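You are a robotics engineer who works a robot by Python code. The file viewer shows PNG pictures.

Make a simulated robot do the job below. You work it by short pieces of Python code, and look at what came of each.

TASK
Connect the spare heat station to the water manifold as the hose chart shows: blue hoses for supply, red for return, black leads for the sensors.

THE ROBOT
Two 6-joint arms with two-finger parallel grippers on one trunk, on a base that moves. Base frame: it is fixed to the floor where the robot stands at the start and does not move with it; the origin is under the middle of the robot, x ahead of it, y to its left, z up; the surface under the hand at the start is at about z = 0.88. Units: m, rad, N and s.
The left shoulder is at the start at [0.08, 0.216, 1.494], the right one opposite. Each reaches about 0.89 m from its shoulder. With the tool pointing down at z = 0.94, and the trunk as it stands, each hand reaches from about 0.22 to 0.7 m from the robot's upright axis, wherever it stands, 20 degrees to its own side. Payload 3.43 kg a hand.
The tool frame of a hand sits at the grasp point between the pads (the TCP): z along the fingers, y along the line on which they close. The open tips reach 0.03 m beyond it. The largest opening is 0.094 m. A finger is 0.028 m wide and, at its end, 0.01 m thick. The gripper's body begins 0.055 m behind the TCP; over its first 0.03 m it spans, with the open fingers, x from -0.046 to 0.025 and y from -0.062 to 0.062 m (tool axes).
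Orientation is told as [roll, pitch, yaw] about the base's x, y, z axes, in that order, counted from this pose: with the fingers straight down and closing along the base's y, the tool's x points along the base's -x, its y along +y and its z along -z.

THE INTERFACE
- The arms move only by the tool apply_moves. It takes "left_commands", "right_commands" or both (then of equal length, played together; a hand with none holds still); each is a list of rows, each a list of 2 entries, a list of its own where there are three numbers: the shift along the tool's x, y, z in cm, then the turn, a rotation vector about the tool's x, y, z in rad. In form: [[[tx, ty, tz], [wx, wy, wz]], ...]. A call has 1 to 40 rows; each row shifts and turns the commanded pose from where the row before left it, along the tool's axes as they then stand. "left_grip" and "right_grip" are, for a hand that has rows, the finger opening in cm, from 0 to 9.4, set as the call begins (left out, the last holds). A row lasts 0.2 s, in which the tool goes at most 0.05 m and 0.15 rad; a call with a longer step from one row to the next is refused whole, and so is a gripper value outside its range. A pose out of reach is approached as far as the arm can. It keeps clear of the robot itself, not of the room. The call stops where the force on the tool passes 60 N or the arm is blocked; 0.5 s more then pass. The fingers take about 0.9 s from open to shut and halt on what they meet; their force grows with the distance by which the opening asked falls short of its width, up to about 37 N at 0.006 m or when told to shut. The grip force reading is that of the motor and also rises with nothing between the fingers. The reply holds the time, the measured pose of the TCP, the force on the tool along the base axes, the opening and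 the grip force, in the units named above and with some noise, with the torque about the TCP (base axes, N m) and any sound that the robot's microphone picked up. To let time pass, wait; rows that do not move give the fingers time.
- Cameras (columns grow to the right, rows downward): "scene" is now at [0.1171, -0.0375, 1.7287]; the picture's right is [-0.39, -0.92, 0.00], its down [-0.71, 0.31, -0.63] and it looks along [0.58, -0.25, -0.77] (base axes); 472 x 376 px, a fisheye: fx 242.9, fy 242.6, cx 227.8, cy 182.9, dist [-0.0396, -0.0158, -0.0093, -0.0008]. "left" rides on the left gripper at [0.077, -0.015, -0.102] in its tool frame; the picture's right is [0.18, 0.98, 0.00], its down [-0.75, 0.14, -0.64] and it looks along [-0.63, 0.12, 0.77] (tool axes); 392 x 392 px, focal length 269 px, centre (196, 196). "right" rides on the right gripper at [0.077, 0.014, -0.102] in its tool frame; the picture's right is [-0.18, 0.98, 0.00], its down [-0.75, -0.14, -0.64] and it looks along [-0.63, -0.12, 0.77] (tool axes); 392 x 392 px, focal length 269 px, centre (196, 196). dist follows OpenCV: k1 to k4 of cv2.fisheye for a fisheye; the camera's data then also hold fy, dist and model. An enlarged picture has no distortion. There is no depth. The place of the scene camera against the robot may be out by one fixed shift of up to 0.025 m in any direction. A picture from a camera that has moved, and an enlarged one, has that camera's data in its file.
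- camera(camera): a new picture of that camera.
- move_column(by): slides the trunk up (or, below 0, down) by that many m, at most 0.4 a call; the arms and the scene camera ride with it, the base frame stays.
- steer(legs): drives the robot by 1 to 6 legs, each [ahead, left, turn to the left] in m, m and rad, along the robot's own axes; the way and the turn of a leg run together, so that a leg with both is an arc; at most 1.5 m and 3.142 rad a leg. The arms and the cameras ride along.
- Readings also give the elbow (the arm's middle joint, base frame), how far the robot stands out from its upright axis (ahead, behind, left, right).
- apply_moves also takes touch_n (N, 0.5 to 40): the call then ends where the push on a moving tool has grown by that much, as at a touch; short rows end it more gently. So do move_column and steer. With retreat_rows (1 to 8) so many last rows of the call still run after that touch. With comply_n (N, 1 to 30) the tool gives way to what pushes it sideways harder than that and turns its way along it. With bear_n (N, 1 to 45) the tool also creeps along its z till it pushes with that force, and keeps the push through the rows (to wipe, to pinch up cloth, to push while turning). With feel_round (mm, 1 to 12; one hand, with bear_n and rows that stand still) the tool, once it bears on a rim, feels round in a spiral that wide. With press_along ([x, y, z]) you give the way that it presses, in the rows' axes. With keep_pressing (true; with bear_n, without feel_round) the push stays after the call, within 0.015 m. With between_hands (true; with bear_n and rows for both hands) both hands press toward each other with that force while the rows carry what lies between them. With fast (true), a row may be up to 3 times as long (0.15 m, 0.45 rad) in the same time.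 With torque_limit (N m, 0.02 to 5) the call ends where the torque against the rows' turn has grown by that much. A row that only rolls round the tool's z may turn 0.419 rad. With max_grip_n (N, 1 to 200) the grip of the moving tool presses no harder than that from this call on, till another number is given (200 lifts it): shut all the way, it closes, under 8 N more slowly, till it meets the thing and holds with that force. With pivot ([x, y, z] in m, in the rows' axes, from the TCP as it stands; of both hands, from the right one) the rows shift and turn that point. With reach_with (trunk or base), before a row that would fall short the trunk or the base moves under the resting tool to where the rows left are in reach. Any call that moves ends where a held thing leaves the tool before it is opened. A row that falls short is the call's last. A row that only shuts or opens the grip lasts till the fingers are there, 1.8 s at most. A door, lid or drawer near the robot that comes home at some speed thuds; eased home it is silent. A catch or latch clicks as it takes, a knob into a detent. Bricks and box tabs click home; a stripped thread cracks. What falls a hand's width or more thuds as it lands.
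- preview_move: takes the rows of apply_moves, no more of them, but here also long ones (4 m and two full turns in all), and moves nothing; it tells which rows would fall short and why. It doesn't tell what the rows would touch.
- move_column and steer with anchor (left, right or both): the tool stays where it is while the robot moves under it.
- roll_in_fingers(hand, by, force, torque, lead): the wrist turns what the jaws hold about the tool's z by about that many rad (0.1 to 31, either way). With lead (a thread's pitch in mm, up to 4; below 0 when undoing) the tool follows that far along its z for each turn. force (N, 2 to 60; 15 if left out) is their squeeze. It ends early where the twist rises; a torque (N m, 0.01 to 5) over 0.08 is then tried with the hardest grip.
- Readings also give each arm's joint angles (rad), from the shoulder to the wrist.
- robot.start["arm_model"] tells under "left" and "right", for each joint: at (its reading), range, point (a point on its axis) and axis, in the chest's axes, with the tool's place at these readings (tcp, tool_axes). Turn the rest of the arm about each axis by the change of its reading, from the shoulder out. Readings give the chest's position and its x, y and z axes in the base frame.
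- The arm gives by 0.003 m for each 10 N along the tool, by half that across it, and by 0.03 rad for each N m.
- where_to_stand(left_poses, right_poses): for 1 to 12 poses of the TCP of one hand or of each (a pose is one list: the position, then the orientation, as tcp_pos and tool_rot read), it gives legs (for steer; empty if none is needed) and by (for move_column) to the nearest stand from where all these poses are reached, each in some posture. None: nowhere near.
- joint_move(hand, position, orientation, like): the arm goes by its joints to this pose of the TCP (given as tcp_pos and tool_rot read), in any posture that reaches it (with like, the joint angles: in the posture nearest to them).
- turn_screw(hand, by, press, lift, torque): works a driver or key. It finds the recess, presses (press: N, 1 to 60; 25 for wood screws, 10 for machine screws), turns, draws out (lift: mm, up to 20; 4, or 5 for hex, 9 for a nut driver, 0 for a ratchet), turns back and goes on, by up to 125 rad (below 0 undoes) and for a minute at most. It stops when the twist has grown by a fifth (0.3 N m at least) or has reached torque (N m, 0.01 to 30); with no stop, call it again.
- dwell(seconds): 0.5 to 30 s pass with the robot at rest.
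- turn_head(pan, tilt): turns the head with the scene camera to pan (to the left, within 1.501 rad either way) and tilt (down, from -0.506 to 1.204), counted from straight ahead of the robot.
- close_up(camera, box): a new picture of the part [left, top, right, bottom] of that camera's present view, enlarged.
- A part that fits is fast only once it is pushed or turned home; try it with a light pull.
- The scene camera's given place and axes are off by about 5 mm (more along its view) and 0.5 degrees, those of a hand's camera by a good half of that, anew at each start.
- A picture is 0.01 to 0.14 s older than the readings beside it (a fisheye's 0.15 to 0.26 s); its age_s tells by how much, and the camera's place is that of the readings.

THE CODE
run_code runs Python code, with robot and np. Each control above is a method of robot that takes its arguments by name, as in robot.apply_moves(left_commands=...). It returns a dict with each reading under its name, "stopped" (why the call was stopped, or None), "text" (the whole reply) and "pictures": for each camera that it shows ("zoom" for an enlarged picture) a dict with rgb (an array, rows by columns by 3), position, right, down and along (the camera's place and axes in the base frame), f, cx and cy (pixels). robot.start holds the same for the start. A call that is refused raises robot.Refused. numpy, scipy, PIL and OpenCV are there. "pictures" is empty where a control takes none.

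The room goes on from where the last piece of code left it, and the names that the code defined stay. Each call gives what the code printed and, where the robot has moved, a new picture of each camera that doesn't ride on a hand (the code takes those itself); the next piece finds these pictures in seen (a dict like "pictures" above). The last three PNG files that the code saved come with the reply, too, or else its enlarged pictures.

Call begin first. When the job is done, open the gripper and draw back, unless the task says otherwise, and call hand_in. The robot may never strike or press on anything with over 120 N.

Request:
begin()

```text
The code runs in /workdir/runs/start0.
time_s: 0.0
left_tcp_pos: [0.5881, -0.0559, 1.1493]
left_tool_rot: [-0.001, 0.0, 0.002]
left_force: [-0.6, 1.4, -0.8]
left_moment: [-0.02, 0.0, 0.03]
left_width: 0.0938
left_gripper_force: 0.1
left_joint angles: [-0.492, 0.747, 0.0, 1.265, 0.0, -2.011, 0.494]
left_elbow: [0.3219, 0.0878, 1.2519]
right_tcp_pos: [0.3461, -0.3987, 0.9988]
right_tool_rot: [-0.001, -0.001, 0.0]
right_force: [-0.3, 0.2, -0.2]
right_moment: [0.07, -0.02, 0.04]
right_width: 0.0941
right_gripper_force: 0.1
right_joint angles: [0.602, -0.068, 0.0, 1.991, 0.0, -1.925, -0.602]
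right_elbow: [0.0923, -0.2252, 1.1293]
trunk travel left (down, up): [-0.825, 0.015]
robot x, y, heading: [-0.0007, -0.0011, -0.003]
stands out: [0.641, 0.335, 0.31, 0.461]
chest position: [-0.0004, 0.0005, 1.4939]
chest axes: [[1.0, 0.0, -0.0002], [0.0, 1.0, 0.0001], [0.0002, -0.0001, 1.0]]
head pan, tilt: [-0.407, 0.885]
at 0 s; pictures: scene
```

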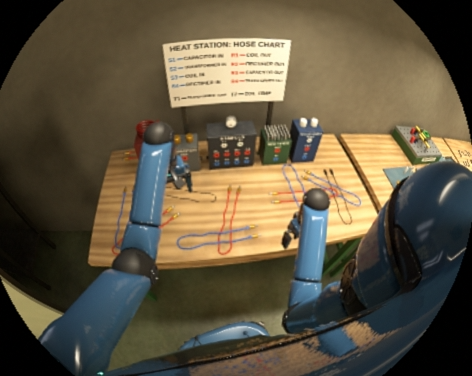

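```python
import time
from PIL import Image
print({k:v for k,v in robot.start.items() if k not in ('pictures','text')})
def save(p,name,scale=1):
    im=Image.fromarray(p['rgb'])
    if scale!=1: im=im.resize((int(im.width*scale),int(im.height*scale)),Image.LANCZOS)
    im.save(name)
r=robot.close_up(camera='scene',box=[155,30,300,115]); p=r['pictures']['zoom']; print({k:v for k,v in p.items() if k!='rgb'}, p['rgb'].shape); save(p,'a.png')
r=robot.close_up(camera='scene',box=[110,100,330,200]); save(r['pictures']['zoom'],'b.png')
r=robot.close_up(camera='scene',box=[80,140,400,280]); save(r['pictures']['zoom'],'c.png')
```

```text
{'stopped': None, 'time_s': 0.0, 'left_tcp_pos': [0.5881, -0.0559, 1.1493], 'left_tool_rot': [-0.001, 0.0, 0.002], 'left_force': [-0.6, 1.4, -0.8], 'left_moment': [-0.02, 0.0, 0.03], 'left_width': 0.0938, 'left_gripper_force': 0.1, 'left_joint angles': [-0.492, 0.747, 0.0, 1.265, 0.0, -2.011, 0.494], 'left_elbow': [0.3219, 0.0878, 1.2519], 'right_tcp_pos': [0.3461, -0.3987, 0.9988], 'right_tool_rot': [-0.001, -0.001, 0.0], 'right_force': [-0.3, 0.2, -0.2], 'right_moment': [0.07, -0.02, 0.04], 'right_width': 0.0941, 'right_gripper_force': 0.1, 'right_joint angles': [0.602, -0.068, 0.0, 1.991, 0.0, -1.925, -0.602], 'right_elbow': [0.0923, -0.2252, 1.1293], 'trunk travel left (down, up)': [-0.825, 0.015], 'robot x, y, heading': [-0.0007, -0.0011, -0.003], 'stands out': [0.641, 0.335, 0.31, 0.461], 'chest position': [-0.0004, 0.0005, 1.4939], 'chest axes': [[1.0, 0.0, -0.0002], [0.0, 1.0, 0.0001], [0.0002, -0.0001, 1.0]], 'head pan, tilt': [-0.407, 0.885], 'arm_model': {'left': {'at': [-0.49166, 0.74648, 0.0, 1.26484, 0.0007, -2.0101, 0.49323], 'range': [[-1.8675, 1.8675], [-1.15192, 2.16421], [0.0, 0.0], [0.03491, 2.56563], [-2.86234, 2.86234], [-2.00713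, 2.00713], [-3.00197, 3.00197]], 'point': [[0.0796, 0.2158, 0.1021], [0.0797, 0.2158, 0.0002], [0.1448, 0.1809, -0.0796], [0.3207, 0.0868, -0.2406], [0.4156, 0.0359, -0.2308], [0.5878, -0.0563, -0.1386], [0.5878, -0.0564, -0.2086]], 'axis': [[-0.0002, 0.0001, 1.0], [-0.472, -0.8816, 0.0], [0.0, 0.0, 0.0], [-0.472, -0.8816, 0.0], [-0.7973, 0.4269, -0.4266], [-0.4723, -0.8815, 0.0006], [-0.001, 0.0012, 1.0]], 'slides': [False, False, False, False, False, False, False], 'tcp': [0.588, -0.0565, -0.3436], 'tool_axes': [[-1.0, -0.0013, -0.001], [-0.0013, 1.0, -0.0012], [0.001, -0.0012, -1.0]]}, 'right': {'at': [0.60179, -0.06737, 0.0, 1.99229, 0.0, -1.92492, -0.60179], 'range': [[-1.8675, 1.8675], [-1.15192, 2.16421], [0.0, 0.0], [0.03491, 2.56563], [-2.86234, 2.86234], [-2.00713, 2.00713], [-3.00197, 3.00197]], 'point': [[0.0796, -0.2155, 0.1021], [0.0797, -0.2155, 0.0002], [0.0737, -0.2114, -0.1082], [0.0901, -0.2226, -0.3639], [0.1792, -0.2838, -0.3633], [0.3462, -0.3985, -0.2884], [0.3462, -0.3985, -0.3584]], 'axis': [[0.0002, -0.0001, -1.0], [-0.5661, -0.8243, 0.0], [0.0, 0.0, 0.0], [-0.5661, -0.8243, 0.0], [0.7731, -0.5309, 0.347], [-0.5661, -0.8243, 0.0], [0.0002, -0.0001, -1.0]], 'slides': [False, False, False, False, False, False, False], 'tcp': [0.3462, -0.3985, -0.4934], 'tool_axes': [[-1.0, 0.0, -0.0002], [0.0, 1.0, -0.0001], [0.0002, -0.0001, -1.0]]}}}
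{'position': array([ 0.1171, -0.0375,  1.7287]), 'right': array([-0.3949, -0.9187,  0.    ]), 'down': array([-0.7108,  0.3055, -0.6336]), 'along': array([ 0.5821, -0.2502, -0.7737]), 'f': 633.8, 'cx': 236.9, 'cy': 576.4, 'age_s': 0.205} (472, 472, 3)
at 0 s; pictures: a.png, b.png, c.png
```

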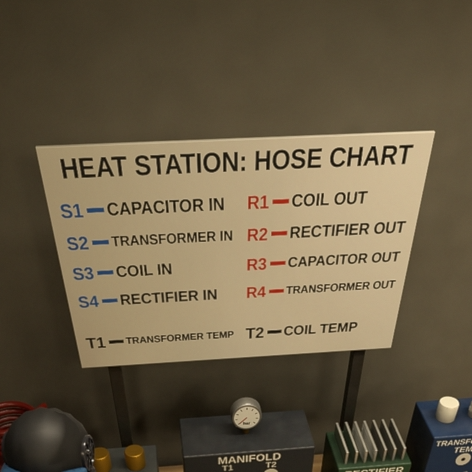

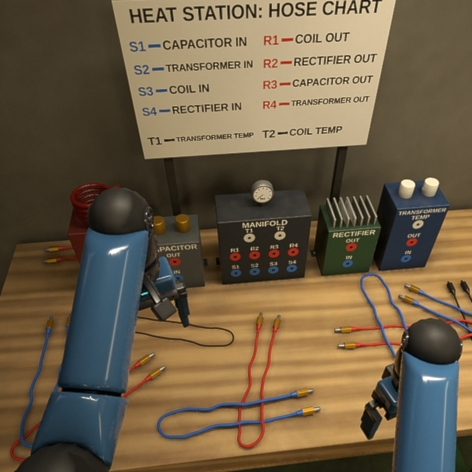

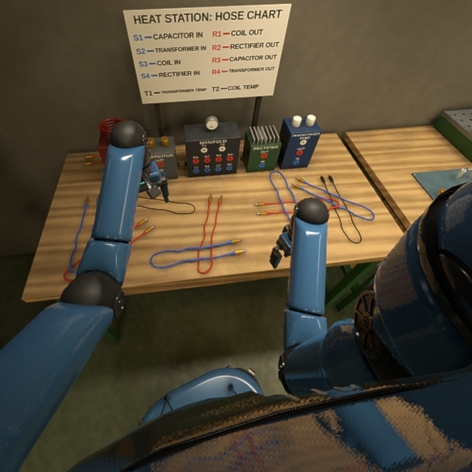

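```python
import cv2, json
from scipy.spatial.transform import Rotation as Rot
np.set_printoptions(precision=4, suppress=True, linewidth=160)
R0=np.diag([-1.,1.,-1.])
def rpy2R(r): return Rot.from_euler('xyz',r).as_matrix()@R0
def R2rpy(R): return Rot.from_matrix(R@R0.T).as_euler('xyz')
S=dict(robot.start)
def upd(r):
    for k,v in r.items():
        if k not in('pictures',): S[k]=v
    return r
def pose(h): return np.array(S[h+'_tcp_pos']), rpy2R(S[h+'_tool_rot'])
def cam(c):
    r=robot.camera(camera=c); upd(r); return r['pictures'][c]
def zoom(c,box):
    r=robot.close_up(camera=c,box=[int(round(b)) for b in box]); upd(r); return r['pictures']['zoom']
pl=cam('left'); pr=cam('right'); ps=cam('scene')
print({k:v for k,v in pl.items() if k!='rgb'}); print({k:v for k,v in ps.items() if k!='rgb'})
save(pl,'a.png',2); save(pr,'b.png',2); save(ps,'c.png',2)
print(robot.start['text'])
```

```text
{'position': array([ 0.5107, -0.0711,  1.2511]), 'right': array([-0.1837,  0.983 ,  0.0001]), 'down': array([0.7535, 0.1407, 0.6422]), 'along': array([ 0.6312,  0.1181, -0.7666]), 'f': 269.0, 'cx': 196.0, 'cy': 196.0, 'age_s': 0.037}
{'position': array([ 0.1171, -0.0375,  1.7287]), 'right': array([-0.3949, -0.9187,  0.    ]), 'down': array([-0.7108,  0.3055, -0.6336]), 'along': array([ 0.5821, -0.2502, -0.7737]), 'f': 242.9, 'cx': 227.8, 'cy': 182.9, 'fy': 242.6, 'dist': array([-0.0396, -0.0158, -0.0093, -0.0008]), 'model': 'fisheye', 'age_s': 0.205}
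time_s: 0.0
left_tcp_pos: [0.5881, -0.0559, 1.1493]
left_tool_rot: [-0.001, 0.0, 0.002]
left_force: [-0.6, 1.4, -0.8]
left_moment: [-0.02, 0.0, 0.03]
left_width: 0.0938
left_gripper_force: 0.1
left_joint angles: [-0.492, 0.747, 0.0, 1.265, 0.0, -2.011, 0.494]
left_elbow: [0.3219, 0.0878, 1.2519]
right_tcp_pos: [0.3461, -0.3987, 0.9988]
right_tool_rot: [-0.001, -0.001, 0.0]
right_force: [-0.3, 0.2, -0.2]
right_moment: [0.07, -0.02, 0.04]
right_width: 0.0941
right_gripper_force: 0.1
right_joint angles: [0.602, -0.068, 0.0, 1.991, 0.0, -1.925, -0.602]
right_elbow: [0.0923, -0.2252, 1.1293]
trunk travel left (down, up): [-0.825, 0.015]
robot x, y, heading: [-0.0007, -0.0011, -0.003]
stands out: [0.641, 0.335, 0.31, 0.461]
chest position: [-0.0004, 0.0005, 1.4939]
chest axes: [[1.0, 0.0, -0.0002], [0.0, 1.0, 0.0001], [0.0002, -0.0001, 1.0]]
head pan, tilt: [-0.407, 0.885]
at 0 s; pictures: a.png, b.png, c.png
```

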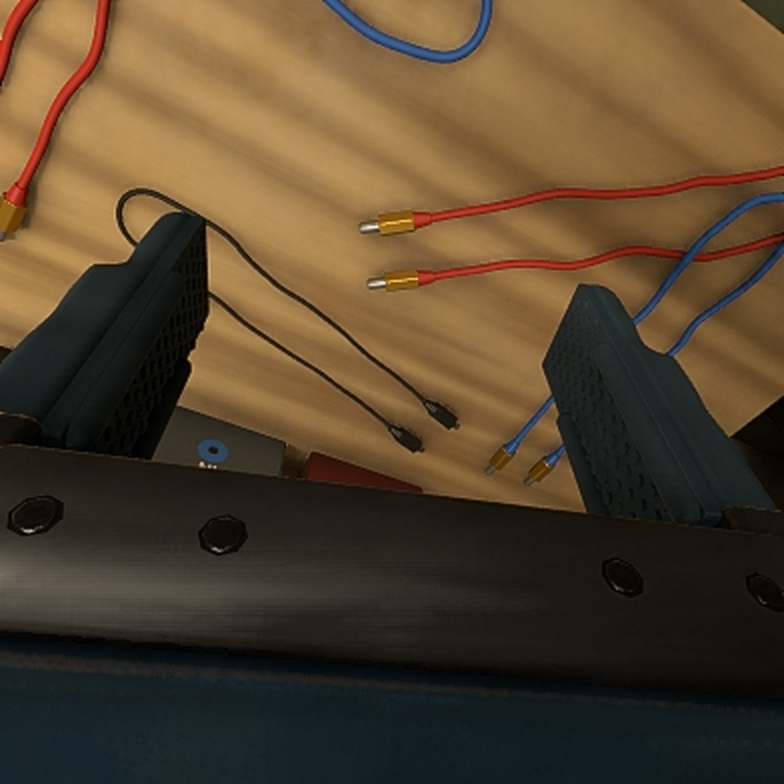

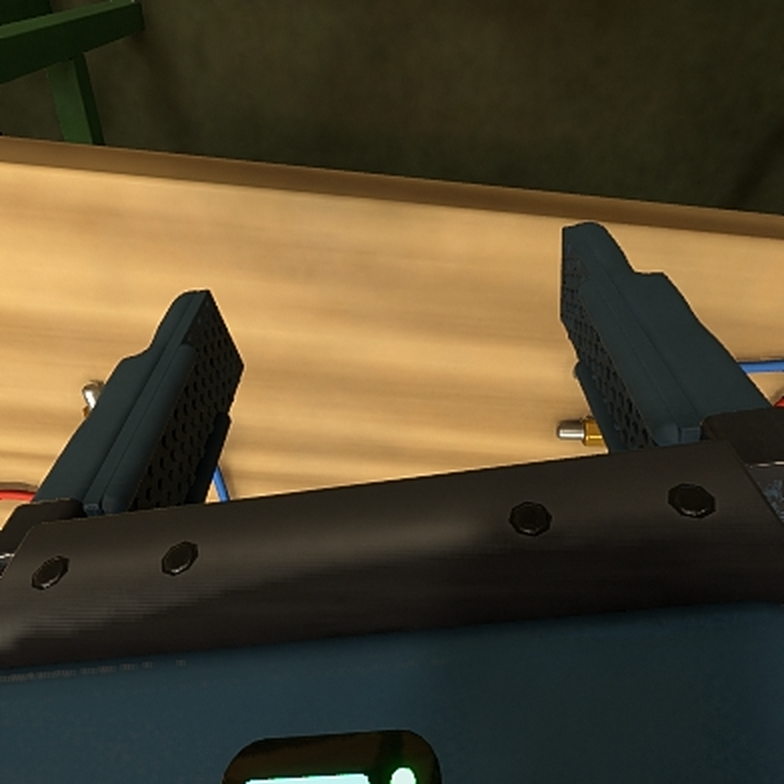

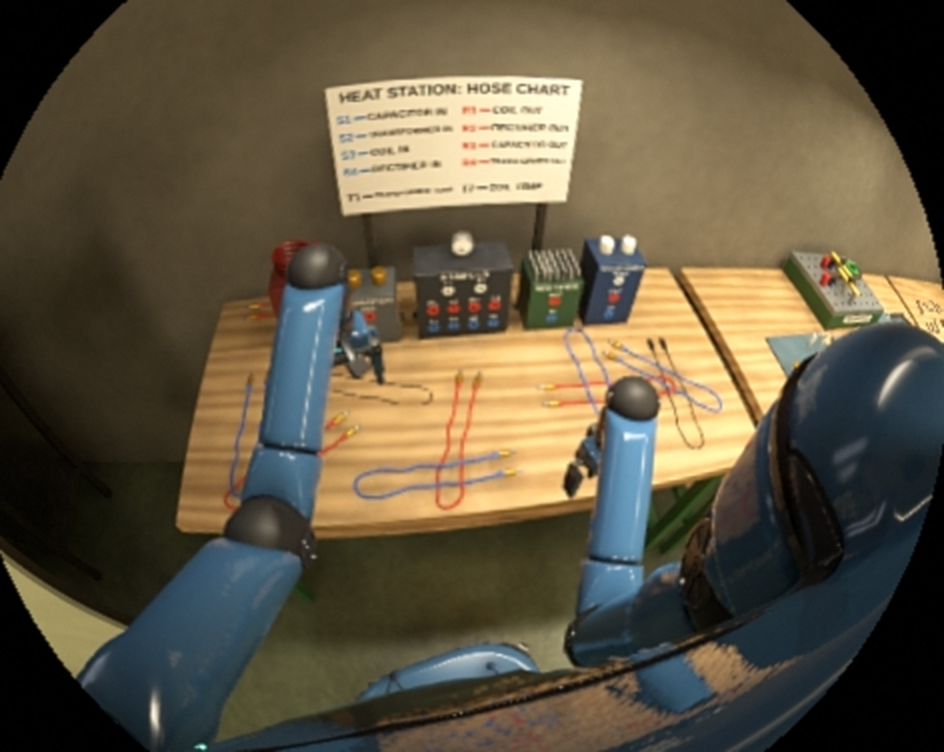

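```python
def ray(p,u,v):
    if p.get('model')=='fisheye':
        K=np.array([[p['f'],0,p['cx']],[0,p['fy'],p['cy']],[0,0,1.]])
        x,y=cv2.fisheye.undistortPoints(np.array([[[u,v]]],float),K,np.array(p['dist'],float))[0,0]
    else:
        x=(u-p['cx'])/p['f']; y=(v-p['cy'])/p['f']
    d=np.array(p['along'])+x*np.array(p['right'])+y*np.array(p['down'])
    return np.array(p['position'],float), d/np.linalg.norm(d)
def onz(p,u,v,z=0.88):
    o,d=ray(p,u,v); return o+d*(z-o[2])/d[2]
def proj(p,P):
    d=np.array(P,float)-p['position']; c=np.array([d@p['right'],d@p['down'],d@p['along']])
    if p.get('model')=='fisheye':
        K=np.array([[p['f'],0,p['cx']],[0,p['fy'],p['cy']],[0,0,1.]])
        return cv2.fisheye.distortPoints(np.array([[c[:2]/c[2]]]),K,np.array(p['dist'],float))[0,0]
    return np.array([p['cx']+p['f']*c[0]/c[2],p['cy']+p['f']*c[1]/c[2]])
for n,(u,v) in dict(FL=(178,522),FM=(450,522),FR=(755,452),BL=(222,303),BR=(668,268),manL=(420,338),manR=(509,331),recL=(525,329),recR=(573,325),trL=(584,324),trR=(627,320),capR=(403,338)).items():
    print(n,onz(ps,u/2,v/2))
```

```text
FL [0.5981 0.3814 0.88  ]
FM [ 0.4172 -0.1553  0.88  ]
FR [ 0.2474 -0.8439  0.88  ]
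BL [1.2281 0.2047 0.88  ]
BR [ 0.8538 -1.0546  0.88  ]
manL [ 0.8676 -0.268   0.88  ]
manR [ 0.8046 -0.4734  0.88  ]
recL [ 0.7954 -0.5128  0.88  ]
recR [ 0.761  -0.6326  0.88  ]
trL [ 0.7531 -0.6614  0.88  ]
trR [ 0.7214 -0.7804  0.88  ]
capR [ 0.8839 -0.2306  0.88  ]
at 0 s; pictures: none, as the robot has not moved
```

```python
def mkrows(p0,R0_,wps,step=0.04,astep=0.12,nmin=1):
    rows=[]; p=np.array(p0,float); R=R0_.copy()
    for (p1,R1) in wps:
        p1=np.array(p1,float)
        if R1 is None: R1=R
        rv=Rot.from_matrix(R.T@R1).as_rotvec()
        n=max(nmin,int(np.ceil(np.linalg.norm(p1-p)/step)),int(np.ceil(np.linalg.norm(rv)/astep)))
        dp=(p1-p)/n; dR=Rot.from_rotvec(rv/n).as_matrix()
        for i in range(n):
            rows.append([[float(x) for x in (R.T@dp)*100],[float(x) for x in rv/n]])
            R=R@dR
        p=p1
    return rows
Z=[[0,0,0],[0,0,0]]
def brief(r,h=None):
    hs=[h] if h else ['left','right']
    for h in hs:
        print(h,'t',r.get('time_s'),'pos',r[h+'_tcp_pos'],'rot',r[h+'_tool_rot'],'F',r[h+'_force'],'w',r[h+'_width'],'gf',r[h+'_gripper_force'],'stop',r['stopped'])
def extra(r):
    t=r['text'].split('\n')
    known=('time_s','left_','right_','trunk travel','robot x','stands out','chest','head pan')
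    e=[l for l in t if l.strip() and not l.startswith(known)]
    if e: print('   >>',' | '.join(e))
def run(h,rows,grip=None,quiet=False,**kw):
    r=None
    for i in range(0,len(rows),40):
        a={h+'_commands':rows[i:i+40]}
        if grip is not None: a[h+'_grip']=grip
        r=upd(robot.apply_moves(**a,**kw))
        extra(r)
        if r['stopped']: break
    if not quiet: brief(r,h)
    return r
def go(h,wps,grip=None,step=0.04,astep=0.12,quiet=False,**kw):
    p,R=pose(h)
    return run(h,mkrows(p,R,wps,step,astep),grip,quiet,**kw)
def prev(h,wps):
    p,R=pose(h)
    r=robot.preview_move(**{h+'_commands':mkrows(p,R,wps,0.1,0.3)})
    print(r['text'][:900]); return r
prev('left',[([0.40,0.45,1.15],rpy2R([0,0,0]))])
prev('right',[([0.25,-0.52,1.15],rpy2R([0,0,0]))])
```

```text
left hand would fall short: row 1, 2, 3, 4, 5, 6 (row 1: joint 5 at its end (1 is at the shoulder); short by 0.088 m and 0.0 rad; no clear posture reaches the last pose from here; it does with the base -0.141 m ahead and -0.141 to the left; it does with the tool turned by [0.367, -0.367, 0.0] rad about the base axes; with reach_with the robot looks for a place from which the rows are in reach)
right hand would fall short: row 1, 2, 3 (row 1: joint 5 at its end (1 is at the shoulder); short by 0.032 m and 0.0 rad; no clear posture reaches the last pose from here; it does with the tool turned by [-0.524, 0.0, 0.0] rad about the base axes; with reach_with the robot looks for a place from which the rows are in reach)
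at 0 s; pictures: scene
```

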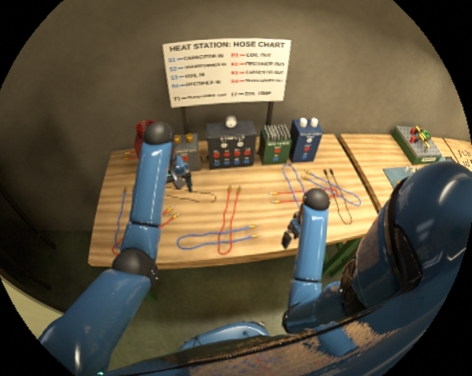

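```python
from scipy.optimize import least_squares
AM=robot.start['arm_model']
def fk_chest(h,q):
    m=AM[h]; T=np.eye(4); pts=[]
    for i in range(7):
        ax=np.array(m['axis'][i]); pt=np.array(m['point'][i])
        pts.append((T@np.r_[pt,1])[:3])
        if np.linalg.norm(ax)<0.5: continue
        Rr=Rot.from_rotvec(ax/np.linalg.norm(ax)*(q[i]-m['at'][i])).as_matrix()
        A=np.eye(4);A[:3,:3]=Rr;A[:3,3]=pt-Rr@pt
        T=T@A
    p=(T@np.r_[m['tcp'],1])[:3]; R=T[:3,:3]@np.array(m['tool_axes']).T
    return p,R,np.array(pts)
def chest(): return np.array(S['chest position']), np.array(S['chest axes']).T
def fk(h,q,ch=None):
    c,C=ch or chest(); p,R,pts=fk_chest(h,q); return c+C@p, C@R, pts@C.T+c
IDX=[0,1,3,4,5,6]
def ik(h,p,R,q0=None,ch=None):
    q0=np.array(S[h+'_joint angles'] if q0 is None else q0,float)
    rg=np.array(AM[h]['range'])[IDX]
    def f(x):
        q=np.zeros(7);q[IDX]=x
        pp,RR,_=fk(h,q,ch)
        return np.r_[pp-p,0.2*Rot.from_matrix(RR.T@R).as_rotvec()]
    s=least_squares(f,np.clip(q0[IDX],rg[:,0]+1e-3,rg[:,1]-1e-3),bounds=(rg[:,0],rg[:,1]))
    q=np.zeros(7);q[IDX]=s.x
    return q,np.linalg.norm(s.fun),np.min(np.minimum(s.x-rg[:,0],rg[:,1]-s.x))
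print(fk('left',S['left_joint angles'])[:2])
print(ik('left',np.array([0.40,0.45,1.12]),rpy2R([0,-0.6,0.4])))
print(ik('right',np.array([0.28,-0.55,1.12]),rpy2R([0,-0.6,-0.8])))
prev('left',[([0.588,-0.056,1.14],rpy2R([0,-0.3,0])),([0.40,0.45,1.12],rpy2R([0,-0.6,0.4]))])
prev('right',[([0.346,-0.40,1.03],rpy2R([0,-0.4,-0.4])),([0.28,-0.55,1.12],rpy2R([0,-0.6,-0.8]))])
```

```text
(array([ 0.5875, -0.056 ,  1.1505]), array([[-1.    , -0.002 ,  0.0009],
       [-0.002 ,  1.    , -0.0004],
       [-0.0009, -0.0004, -1.    ]]))
(array([ 0.722 , -0.0797,  0.    ,  2.2881,  0.1801, -1.6317, -0.2576]), np.float64(2.9114214422441387e-13), np.float64(0.277563835753766))
(array([ 1.1262, -0.0963,  0.    ,  2.3052,  0.1823, -1.6329, -0.2608]), np.float64(1.788786862947999e-08), np.float64(0.2604313767185258))
every row is in reach
right hand would fall short: row 3, 4 (row 3: the arm would meet the robot's body; short by 0.094 m and 0.227 rad; another posture of the arm reaches the last pose; with reach_with the robot looks for a place from which the rows are in reach)
at 0 s; pictures: scene
```

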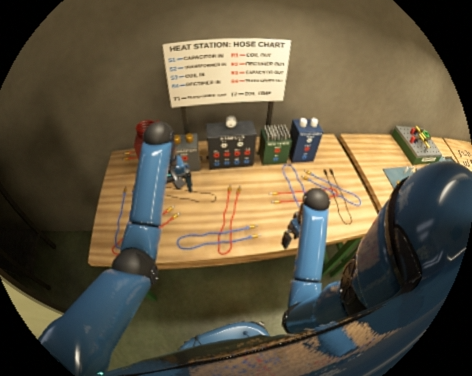

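```python
go('left',[([0.588,-0.056,1.14],rpy2R([0,-0.3,0])),([0.42,0.50,1.12],rpy2R([0,-0.6,0.6]))])
prev('right',[([0.38,-0.42,1.04],rpy2R([0,-0.3,-0.3])),([0.33,-0.62,1.12],rpy2R([0,-0.6,-0.9]))])
p=zoom('scene',[80,90,250,270]); save(p,'a.png',2)
print(S['stands out'])
```

```text
>> left joints allow a turn about the tool's z of: [2.793, -2.967]
left t 4.2 pos [0.4205, 0.4988, 1.1193] rot [-0.001, -0.603, 0.599] F [-0.2, -0.7, 0.2] w 0.0938 gf 0.0 stop None
every row is in reach
[0.476, 0.335, 0.562, 0.461]
at 4 s; pictures: scene, a.png
```

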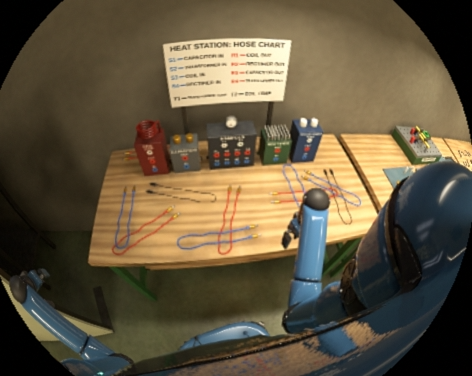

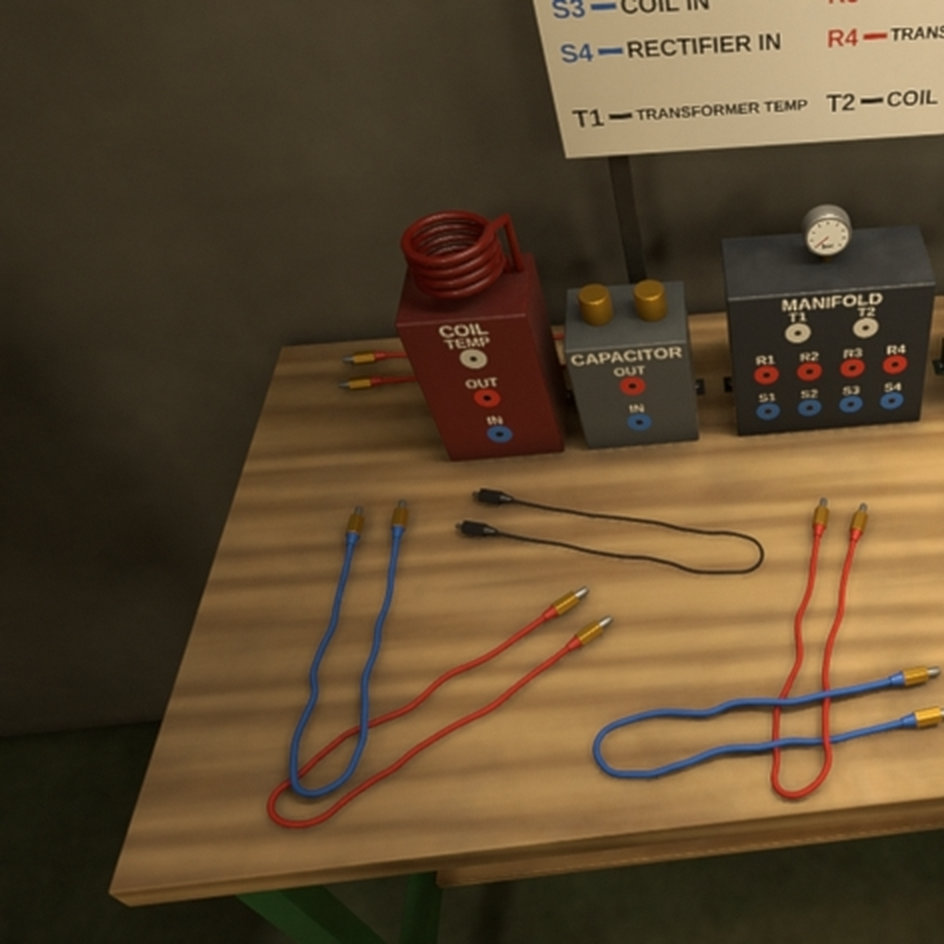

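```python
go('right',[([0.38,-0.42,1.04],rpy2R([0,-0.3,-0.3])),([0.33,-0.62,1.12],rpy2R([0,-0.6,-0.9]))])
prev('right',[([0.15,-0.75,1.12],rpy2R([0,-0.6,-1.3]))])
p=zoom('scene',[195,105,290,190]); save(p,'a.png',2)
p=zoom('scene',[250,105,390,245]); save(p,'b.png',2)
print(S['stands out'])
```

```text
>> right joints allow a turn about the tool's z of: [3.142, -2.793]
right t 6.8 pos [0.3306, -0.6204, 1.1209] rot [0.004, -0.596, -0.901] F [-0.5, -0.9, -0.4] w 0.0941 gf 0.1 stop None
every row is in reach
[0.476, 0.335, 0.562, 0.678]
at 7 s; pictures: scene, a.png, b.png
```

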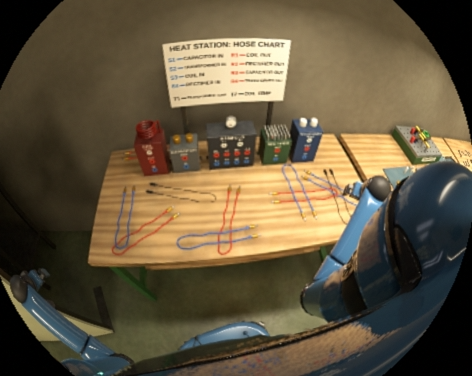

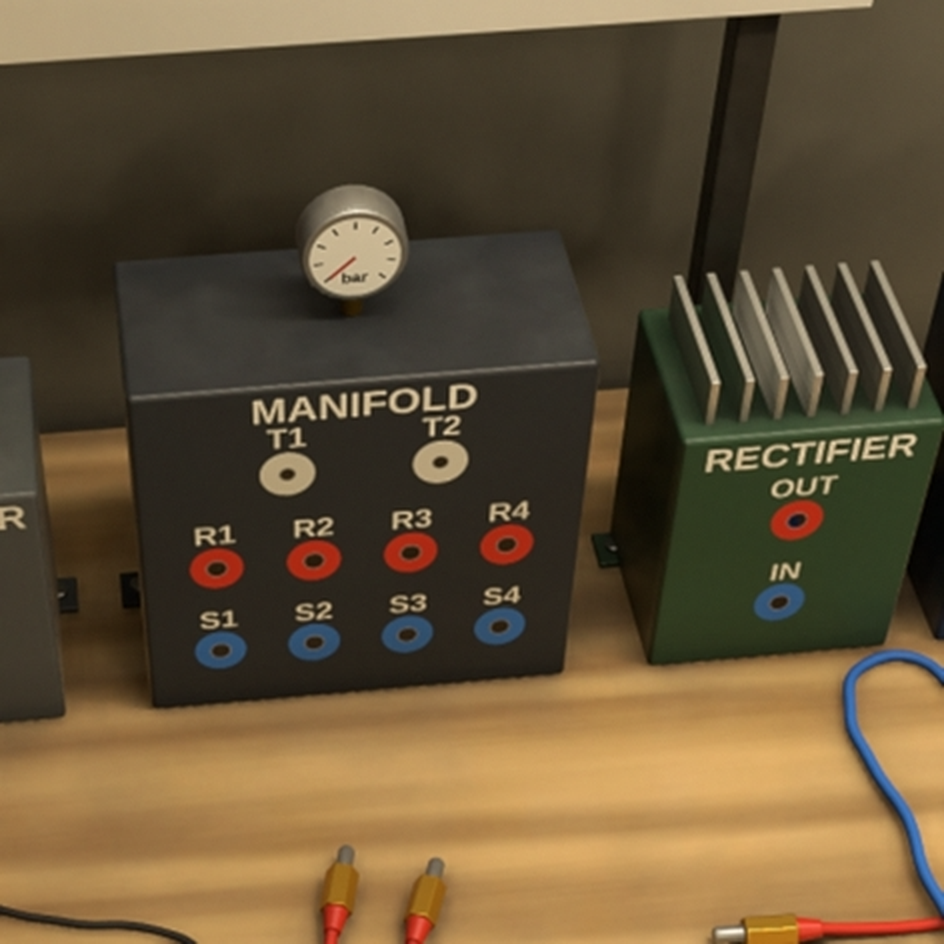

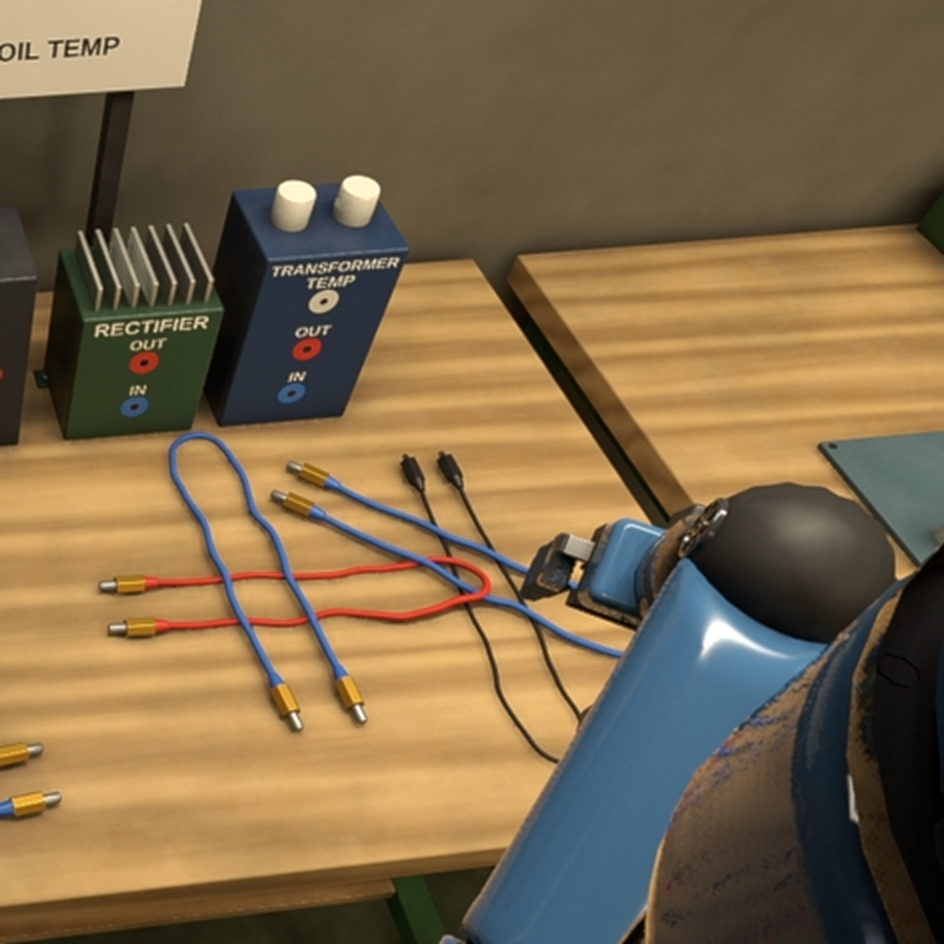

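```python
r=upd(robot.steer(legs=[[0,0,-0.283]])); extra(r); print(S['robot x, y, heading'],S['stands out'])
r=upd(robot.turn_head(pan=0.0,tilt=1.2)); extra(r)
p=cam('scene'); save(p,'a.png',2); print({k:v for k,v in p.items() if k!='rgb'})
r=upd(robot.turn_head(pan=0.0,tilt=0.85)); extra(r)
ps2=cam('scene'); save(ps2,'b.png',2); print({k:v for k,v in ps2.items() if k!='rgb'})
```

```text
[-0.0006, -0.0011, -0.28] [0.477, 0.365, 0.562, 0.677]
{'position': array([ 0.0927, -0.0269,  1.7033]), 'right': array([-0.2798, -0.9601,  0.0001]), 'down': array([-0.8942,  0.2605, -0.3641]), 'along': array([ 0.3496, -0.102 , -0.9313]), 'f': 242.9, 'cx': 227.8, 'cy': 182.9, 'fy': 242.6, 'dist': array([-0.0396, -0.0158, -0.0093, -0.0008]), 'model': 'fisheye', 'age_s': 0.221}
{'position': array([ 0.1222, -0.0357,  1.7318]), 'right': array([-0.2797, -0.9601,  0.    ]), 'down': array([-0.7224,  0.2105, -0.6587]), 'along': array([ 0.6324, -0.1842, -0.7524]), 'f': 242.9, 'cx': 227.8, 'cy': 182.9, 'fy': 242.6, 'dist': array([-0.0396, -0.0158, -0.0093, -0.0008]), 'model': 'fisheye', 'age_s': 0.221}
at 11 s; pictures: scene, a.png, b.png
```

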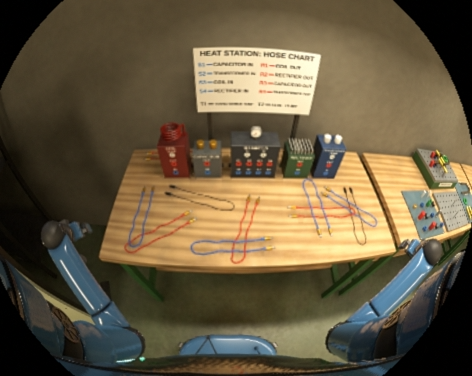

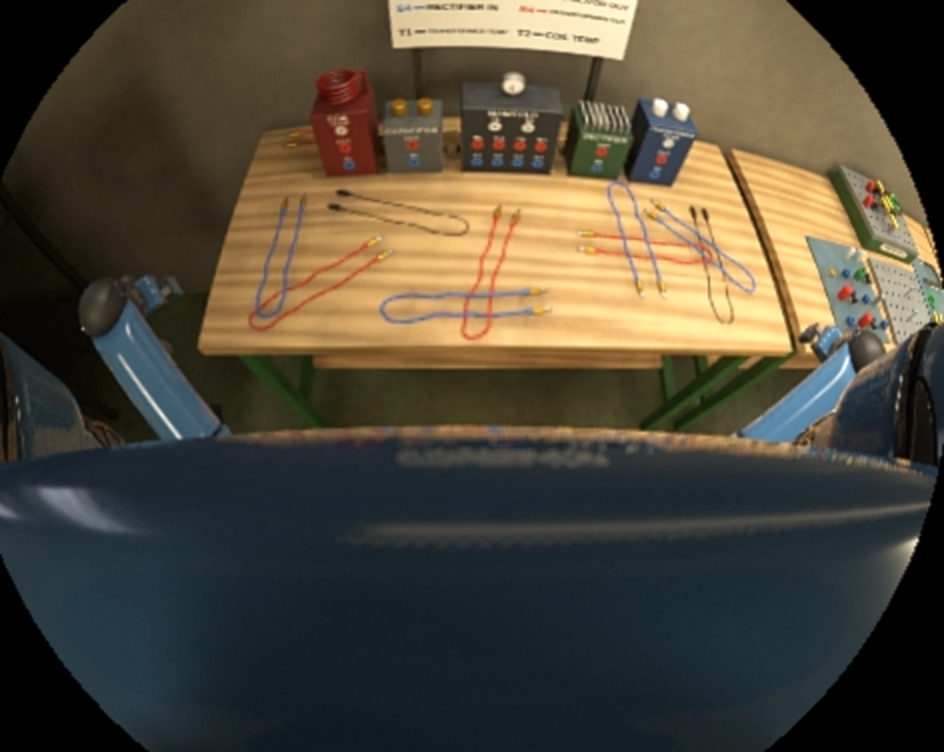

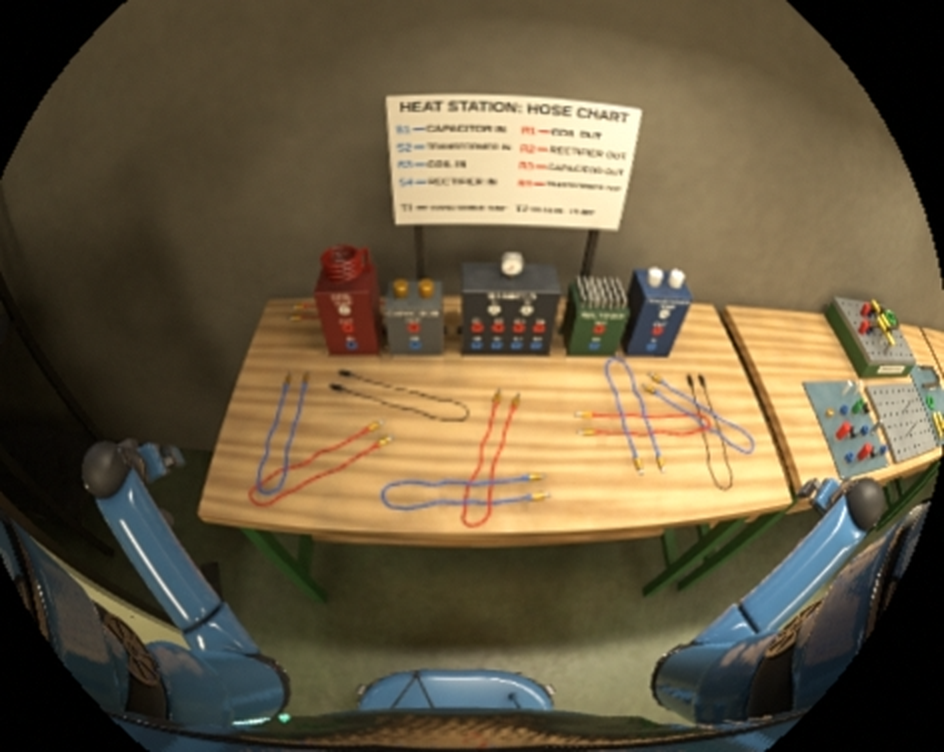

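```python
from PIL import ImageDraw
PSI=-0.283
def Rz(a): return Rot.from_euler('z',a).as_matrix()
def B2W(P): return Rz(PSI)@np.array(P,float)
def W2B(P): return Rz(PSI).T@np.array(P,float)
for z in (0.1,0.2,0.3,0.4): print(z,W2B(onz(ps2,228,336,z)))
def projN(p,P):
    d=P-p['position']; c=np.stack([d@p['right'],d@p['down'],d@p['along']],-1)
    x=c[...,0]/c[...,2]; y=c[...,1]/c[...,2]
    if p.get('model')=='fisheye':
        r=np.hypot(x,y)+1e-12; th=np.arctan(r); k=p['dist']
        td=th*(1+k[0]*th**2+k[1]*th**4+k[2]*th**6+k[3]*th**8)
        u,v=p['cx']+p['f']*x*td/r, p['cy']+p['fy']*y*td/r
    else: u,v=p['cx']+p['f']*x,p['cy']+p['f']*y
    bad=c[...,2]<=0.01
    return np.where(bad,-10,u),np.where(bad,-10,v)
def topview(pics,X0,X1,Y0,Y1,z=0.885,res=0.001,grid=0.1,name=None):
    Xs=np.arange(X1,X0,-res); Ys=np.arange(Y1,Y0,-res)
    XX,YY=np.meshgrid(Xs,Ys,indexing='ij')
    P=np.stack([XX,YY,np.full_like(XX,z)],-1)@Rz(PSI).T
    out=np.zeros(XX.shape+(3,),np.uint8)
    for p in pics:
        u,v=projN(p,P); H,W=p['rgb'].shape[:2]
        m=(u>=0)&(u<W-1)&(v>=0)&(v<H-1)
        im=cv2.remap(p['rgb'],u.astype(np.float32),v.astype(np.float32),cv2.INTER_CUBIC)
        out[m]=im[m]
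    im=Image.fromarray(out); d=ImageDraw.Draw(im,'RGBA')
    if grid:
        for x in np.arange(np.ceil(X0/grid)*grid,X1,grid):
            d.line([(0,(X1-x)/res),(im.width,(X1-x)/res)],fill=(255,255,255,70)); d.text((2,(X1-x)/res),'%.2f'%x,fill=(255,255,255,255))
        for y in np.arange(np.ceil(Y0/grid)*grid,Y1,grid):
            d.line([((Y1-y)/res,0),((Y1-y)/res,im.height)],fill=(255,255,255,70)); d.text(((Y1-y)/res+2,2),'%.2f'%y,fill=(255,255,255,255))
    if name: im.save(name)
    return im
zs=[zoom('scene',b) for b in ([95,130,225,260],[180,130,310,260],[280,130,410,260])]
topview([ps2]+zs,0.42,1.25,-0.8,0.6,name='a.png')
zc=[zoom('scene',b) for b in ([140,115,230,185],[222,115,292,185],[275,115,350,190])]
save(zc[0],'b.png',2)
```

```text
0.1 [ 0.2503 -0.0014  0.1   ]
0.2 [ 0.2427 -0.0013  0.2   ]
0.3 [ 0.2352 -0.0013  0.3   ]
0.4 [ 0.2277 -0.0012  0.4   ]
at 11 s; pictures: a.png, b.png
```

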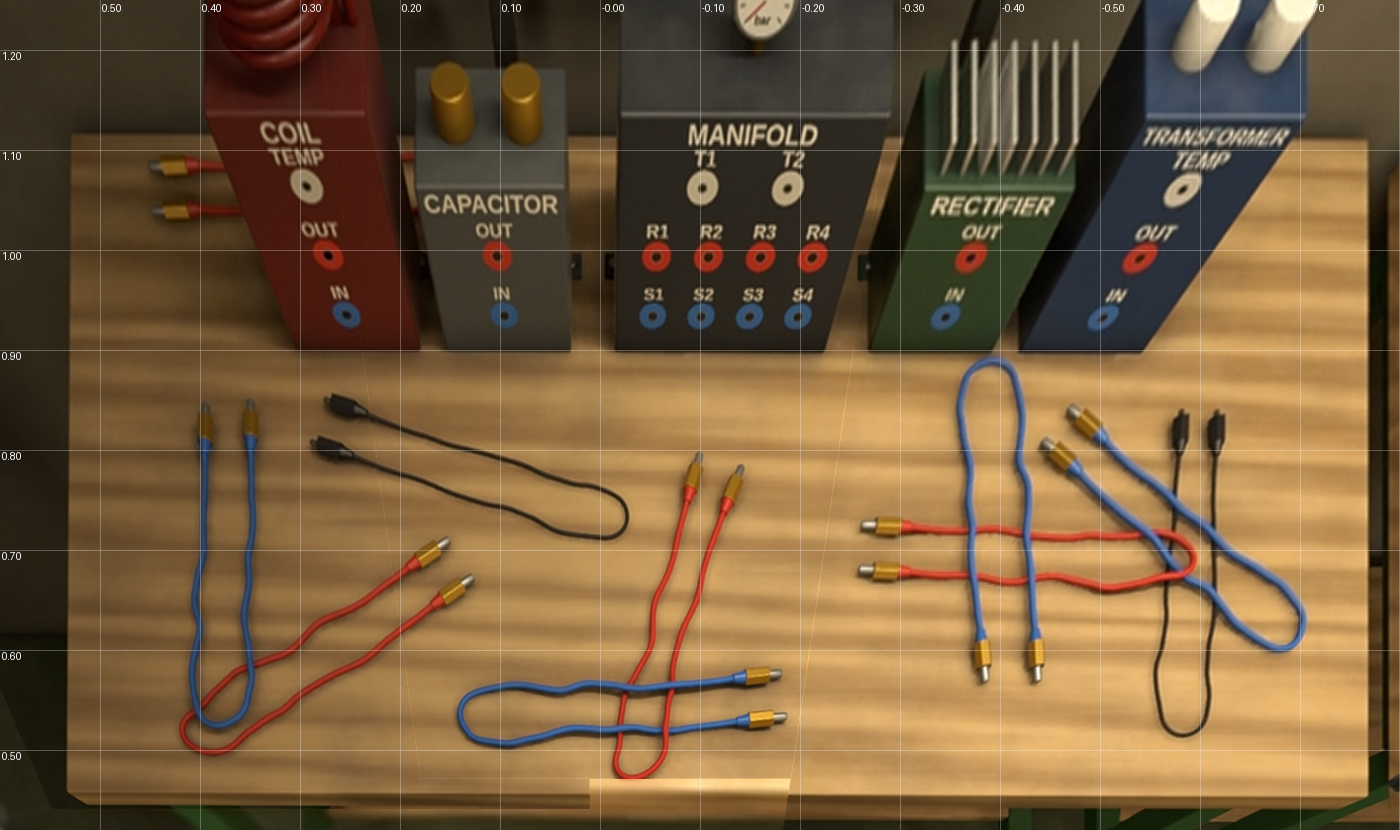

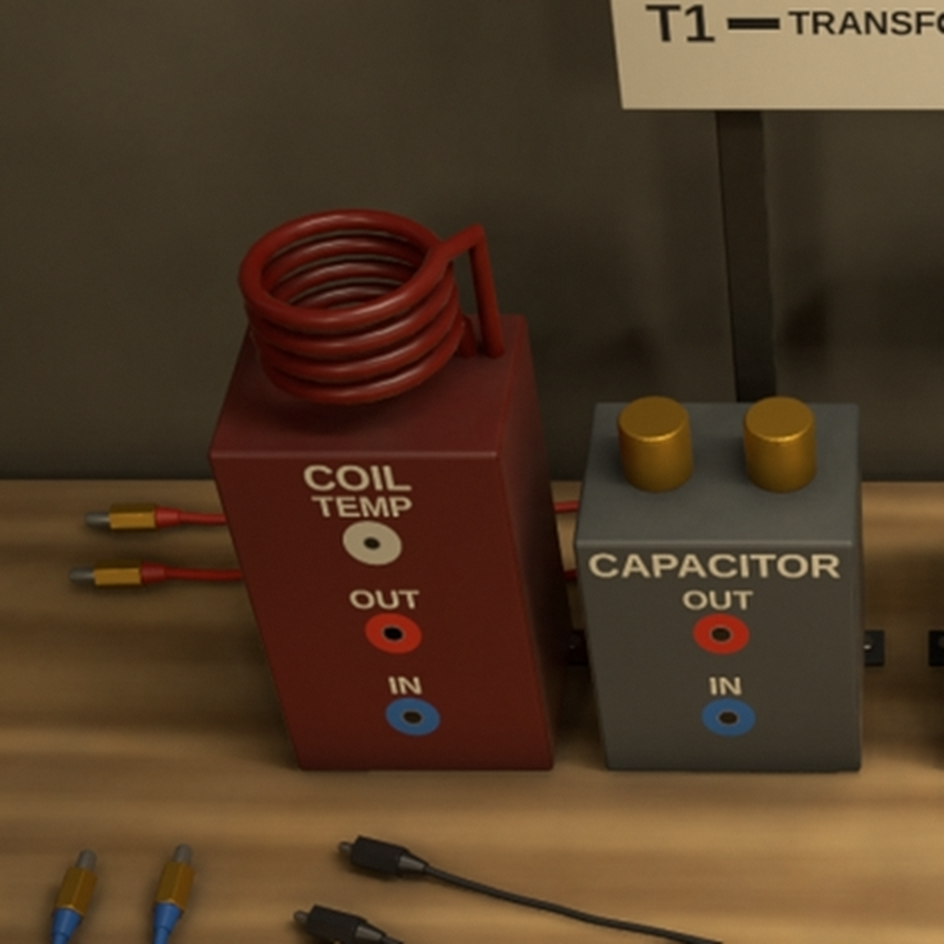

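```python
def onX(p,u,v,X=0.90):
    o,d=ray(p,u,v); o=W2B(o); d=W2B(d); return o+d*(X-o[0])/d[0]
# rough ports from top view coordinates (apparent position at z=0.885)
cb=W2B(ps2['position'])
app=dict(coil_in=(346,315),coil_out=(328,255),coil_t=(306,186),cap_in=(504,315),cap_out=(497,256),S1=(652,316),S2=(700,316),S3=(749,316),S4=(797,316),R1=(656,257),R2=(708,257),R3=(760,257),R4=(812,257),T1=(702,188),T2=(787,188),rec_in=(945,317),rec_out=(970,257),tr_in=(1102,318),tr_out=(1139,258),tr_t=(1182,190))
PORT0={}
for k,(u,v) in app.items():
    a=np.array([1.25-v/1000,0.6-u/1000,0.885]); d=a-cb; PORT0[k]=cb+d*(0.905-cb[0])/d[0]; print(k,PORT0[k])
def TB(yaw=0,tilt=0,roll=0):
    # tool orientation in world: heading yaw in bench frame, tilted forward by tilt
    return rpy2R([roll,-tilt,PSI+yaw])
def gob(h,wps,**kw): return go(h,[(B2W(p),R) for p,R in wps],**kw)
def prevb(h,wps): return prev(h,[(B2W(p),R) for p,R in wps])
def pb(h): return W2B(pose(h)[0])
def baseb(): x,y,a=S['robot x, y, heading']; return np.r_[W2B([x,y,0])[:2],a-PSI]
r=upd(robot.steer(legs=[[0.10,-0.12,0]])); extra(r); print(baseb(),r['stopped'])
print(pb('left'),pb('right'))
prevb('left',[([0.6,0.15,1.10],TB(0,0.5)),([0.6,-0.05,1.08],TB(-np.pi/2,0.44))])
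```

```text
coil_in [0.905  0.2446 0.9165]
coil_out [0.905  0.2438 0.9728]
coil_t [0.905  0.2441 1.0287]
cap_in [0.905  0.0924 0.9165]
cap_out [0.905  0.0924 0.972 ]
S1 [ 0.905  -0.0501  0.9154]
S2 [ 0.905  -0.0964  0.9154]
S3 [ 0.905  -0.1436  0.9154]
S4 [ 0.905  -0.1899  0.9154]
R1 [ 0.905  -0.0503  0.9711]
R2 [ 0.905  -0.097   0.9711]
R3 [ 0.905  -0.1438  0.9711]
R4 [ 0.905  -0.1905  0.9711]
T1 [ 0.905  -0.0849  1.0272]
T2 [ 0.905  -0.1556  1.0272]
rec_in [ 0.905  -0.333   0.9144]
rec_out [ 0.905  -0.3324  0.9711]
tr_in [ 0.905  -0.4852  0.9134]
tr_out [ 0.905  -0.4848  0.9702]
tr_t [ 0.905  -0.4853  1.0257]
[ 0.1018 -0.1257 -0.005 ] None
[0.5237 0.3728 1.1201] [ 0.4315 -0.7445  1.1189]
every row is in reach
at 12 s; pictures: scene
```

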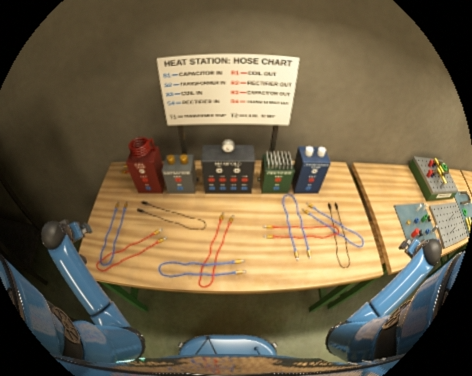

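```python
gob('left',[([0.6,0.15,1.10],TB(0,0.5)),([0.62,0.0,1.08],TB(0,0.44))],grip=1.6)
prevb('right',[([0.55,-0.45,1.12],TB(0,0.7)),([0.62,-0.13,1.10],TB(np.pi/2,0.75))])
```

```text
>> left joints allow a turn about the tool's z of: [3.142, -2.793]
left t 15.2 pos [0.5933, -0.1692, 1.0814] rot [-0.006, -0.443, -0.281] F [0.5, 0.5, -0.3] w 0.0156 gf 0.0 stop None
every row is in reach
at 15 s; pictures: scene
```

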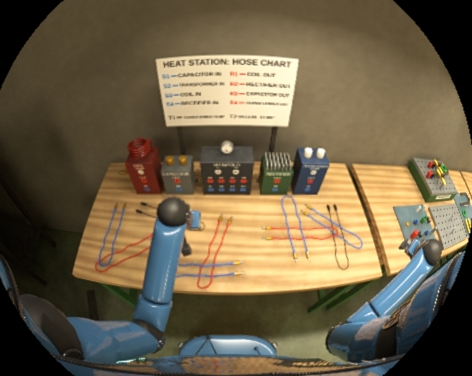

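```python
gob('right',[([0.55,-0.45,1.12],TB(0,0.7)),([0.62,-0.14,1.11],TB(np.pi/2,0.75))])
p=cam('right'); pl=cam('left')
def saver(p,name,scale=2):
    im=Image.fromarray(p['rgb']).rotate(180); im=im.resize((int(im.width*scale),int(im.height*scale)),Image.LANCZOS); im.save(name)
saver(p,'a.png'); saver(pl,'b.png')
# rectify onto left tool's xz-plane (near finger's outer face)
def planeview(p,O,U,V,ur,vr,res=0.0002,grid=0.01,name=None):
    us=np.arange(ur[0],ur[1],res); vs=np.arange(vr[0],vr[1],res)
    VV,UU=np.meshgrid(vs,us,indexing='ij')
    P=np.array(O)+UU[...,None]*np.array(U)+VV[...,None]*np.array(V)
    u,v=projN(p,P)
    out=cv2.remap(p['rgb'],u.astype(np.float32),v.astype(np.float32),cv2.INTER_CUBIC)
    im=Image.fromarray(out); d=ImageDraw.Draw(im,'RGBA')
    if grid:
        for x in np.arange(np.ceil(ur[0]/grid-1e-6)*grid,ur[1],grid):
            a=(x-ur[0])/res; d.line([(a,0),(a,im.height)],fill=(255,255,255,60)); d.text((a+2,2),'%.0f'%(x*1000),fill=(255,255,0,255))
        for y in np.arange(np.ceil(vr[0]/grid-1e-6)*grid,vr[1],grid):
            a=(y-vr[0])/res; d.line([(0,a),(im.width,a)],fill=(255,255,255,60)); d.text((2,a),'%.0f'%(y*1000),fill=(255,255,0,255))
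    if name: im.save(name)
    return im
P,R=pose('left')
planeview(p,P-0.012*R[:,1],-R[:,0],R[:,2],(-0.12,0.08),(-0.16,0.05),res=0.00025,name='c.png')
```

```text
>> right joints allow a turn about the tool's z of: [4.189, -1.745]
right t 20.1 pos [0.5569, -0.306, 1.1116] rot [0.005, -0.751, 1.28] F [0.4, 0.7, -0.7] w 0.0941 gf 0.1 stop None
at 20 s; pictures: scene, a.png, b.png, c.png
```

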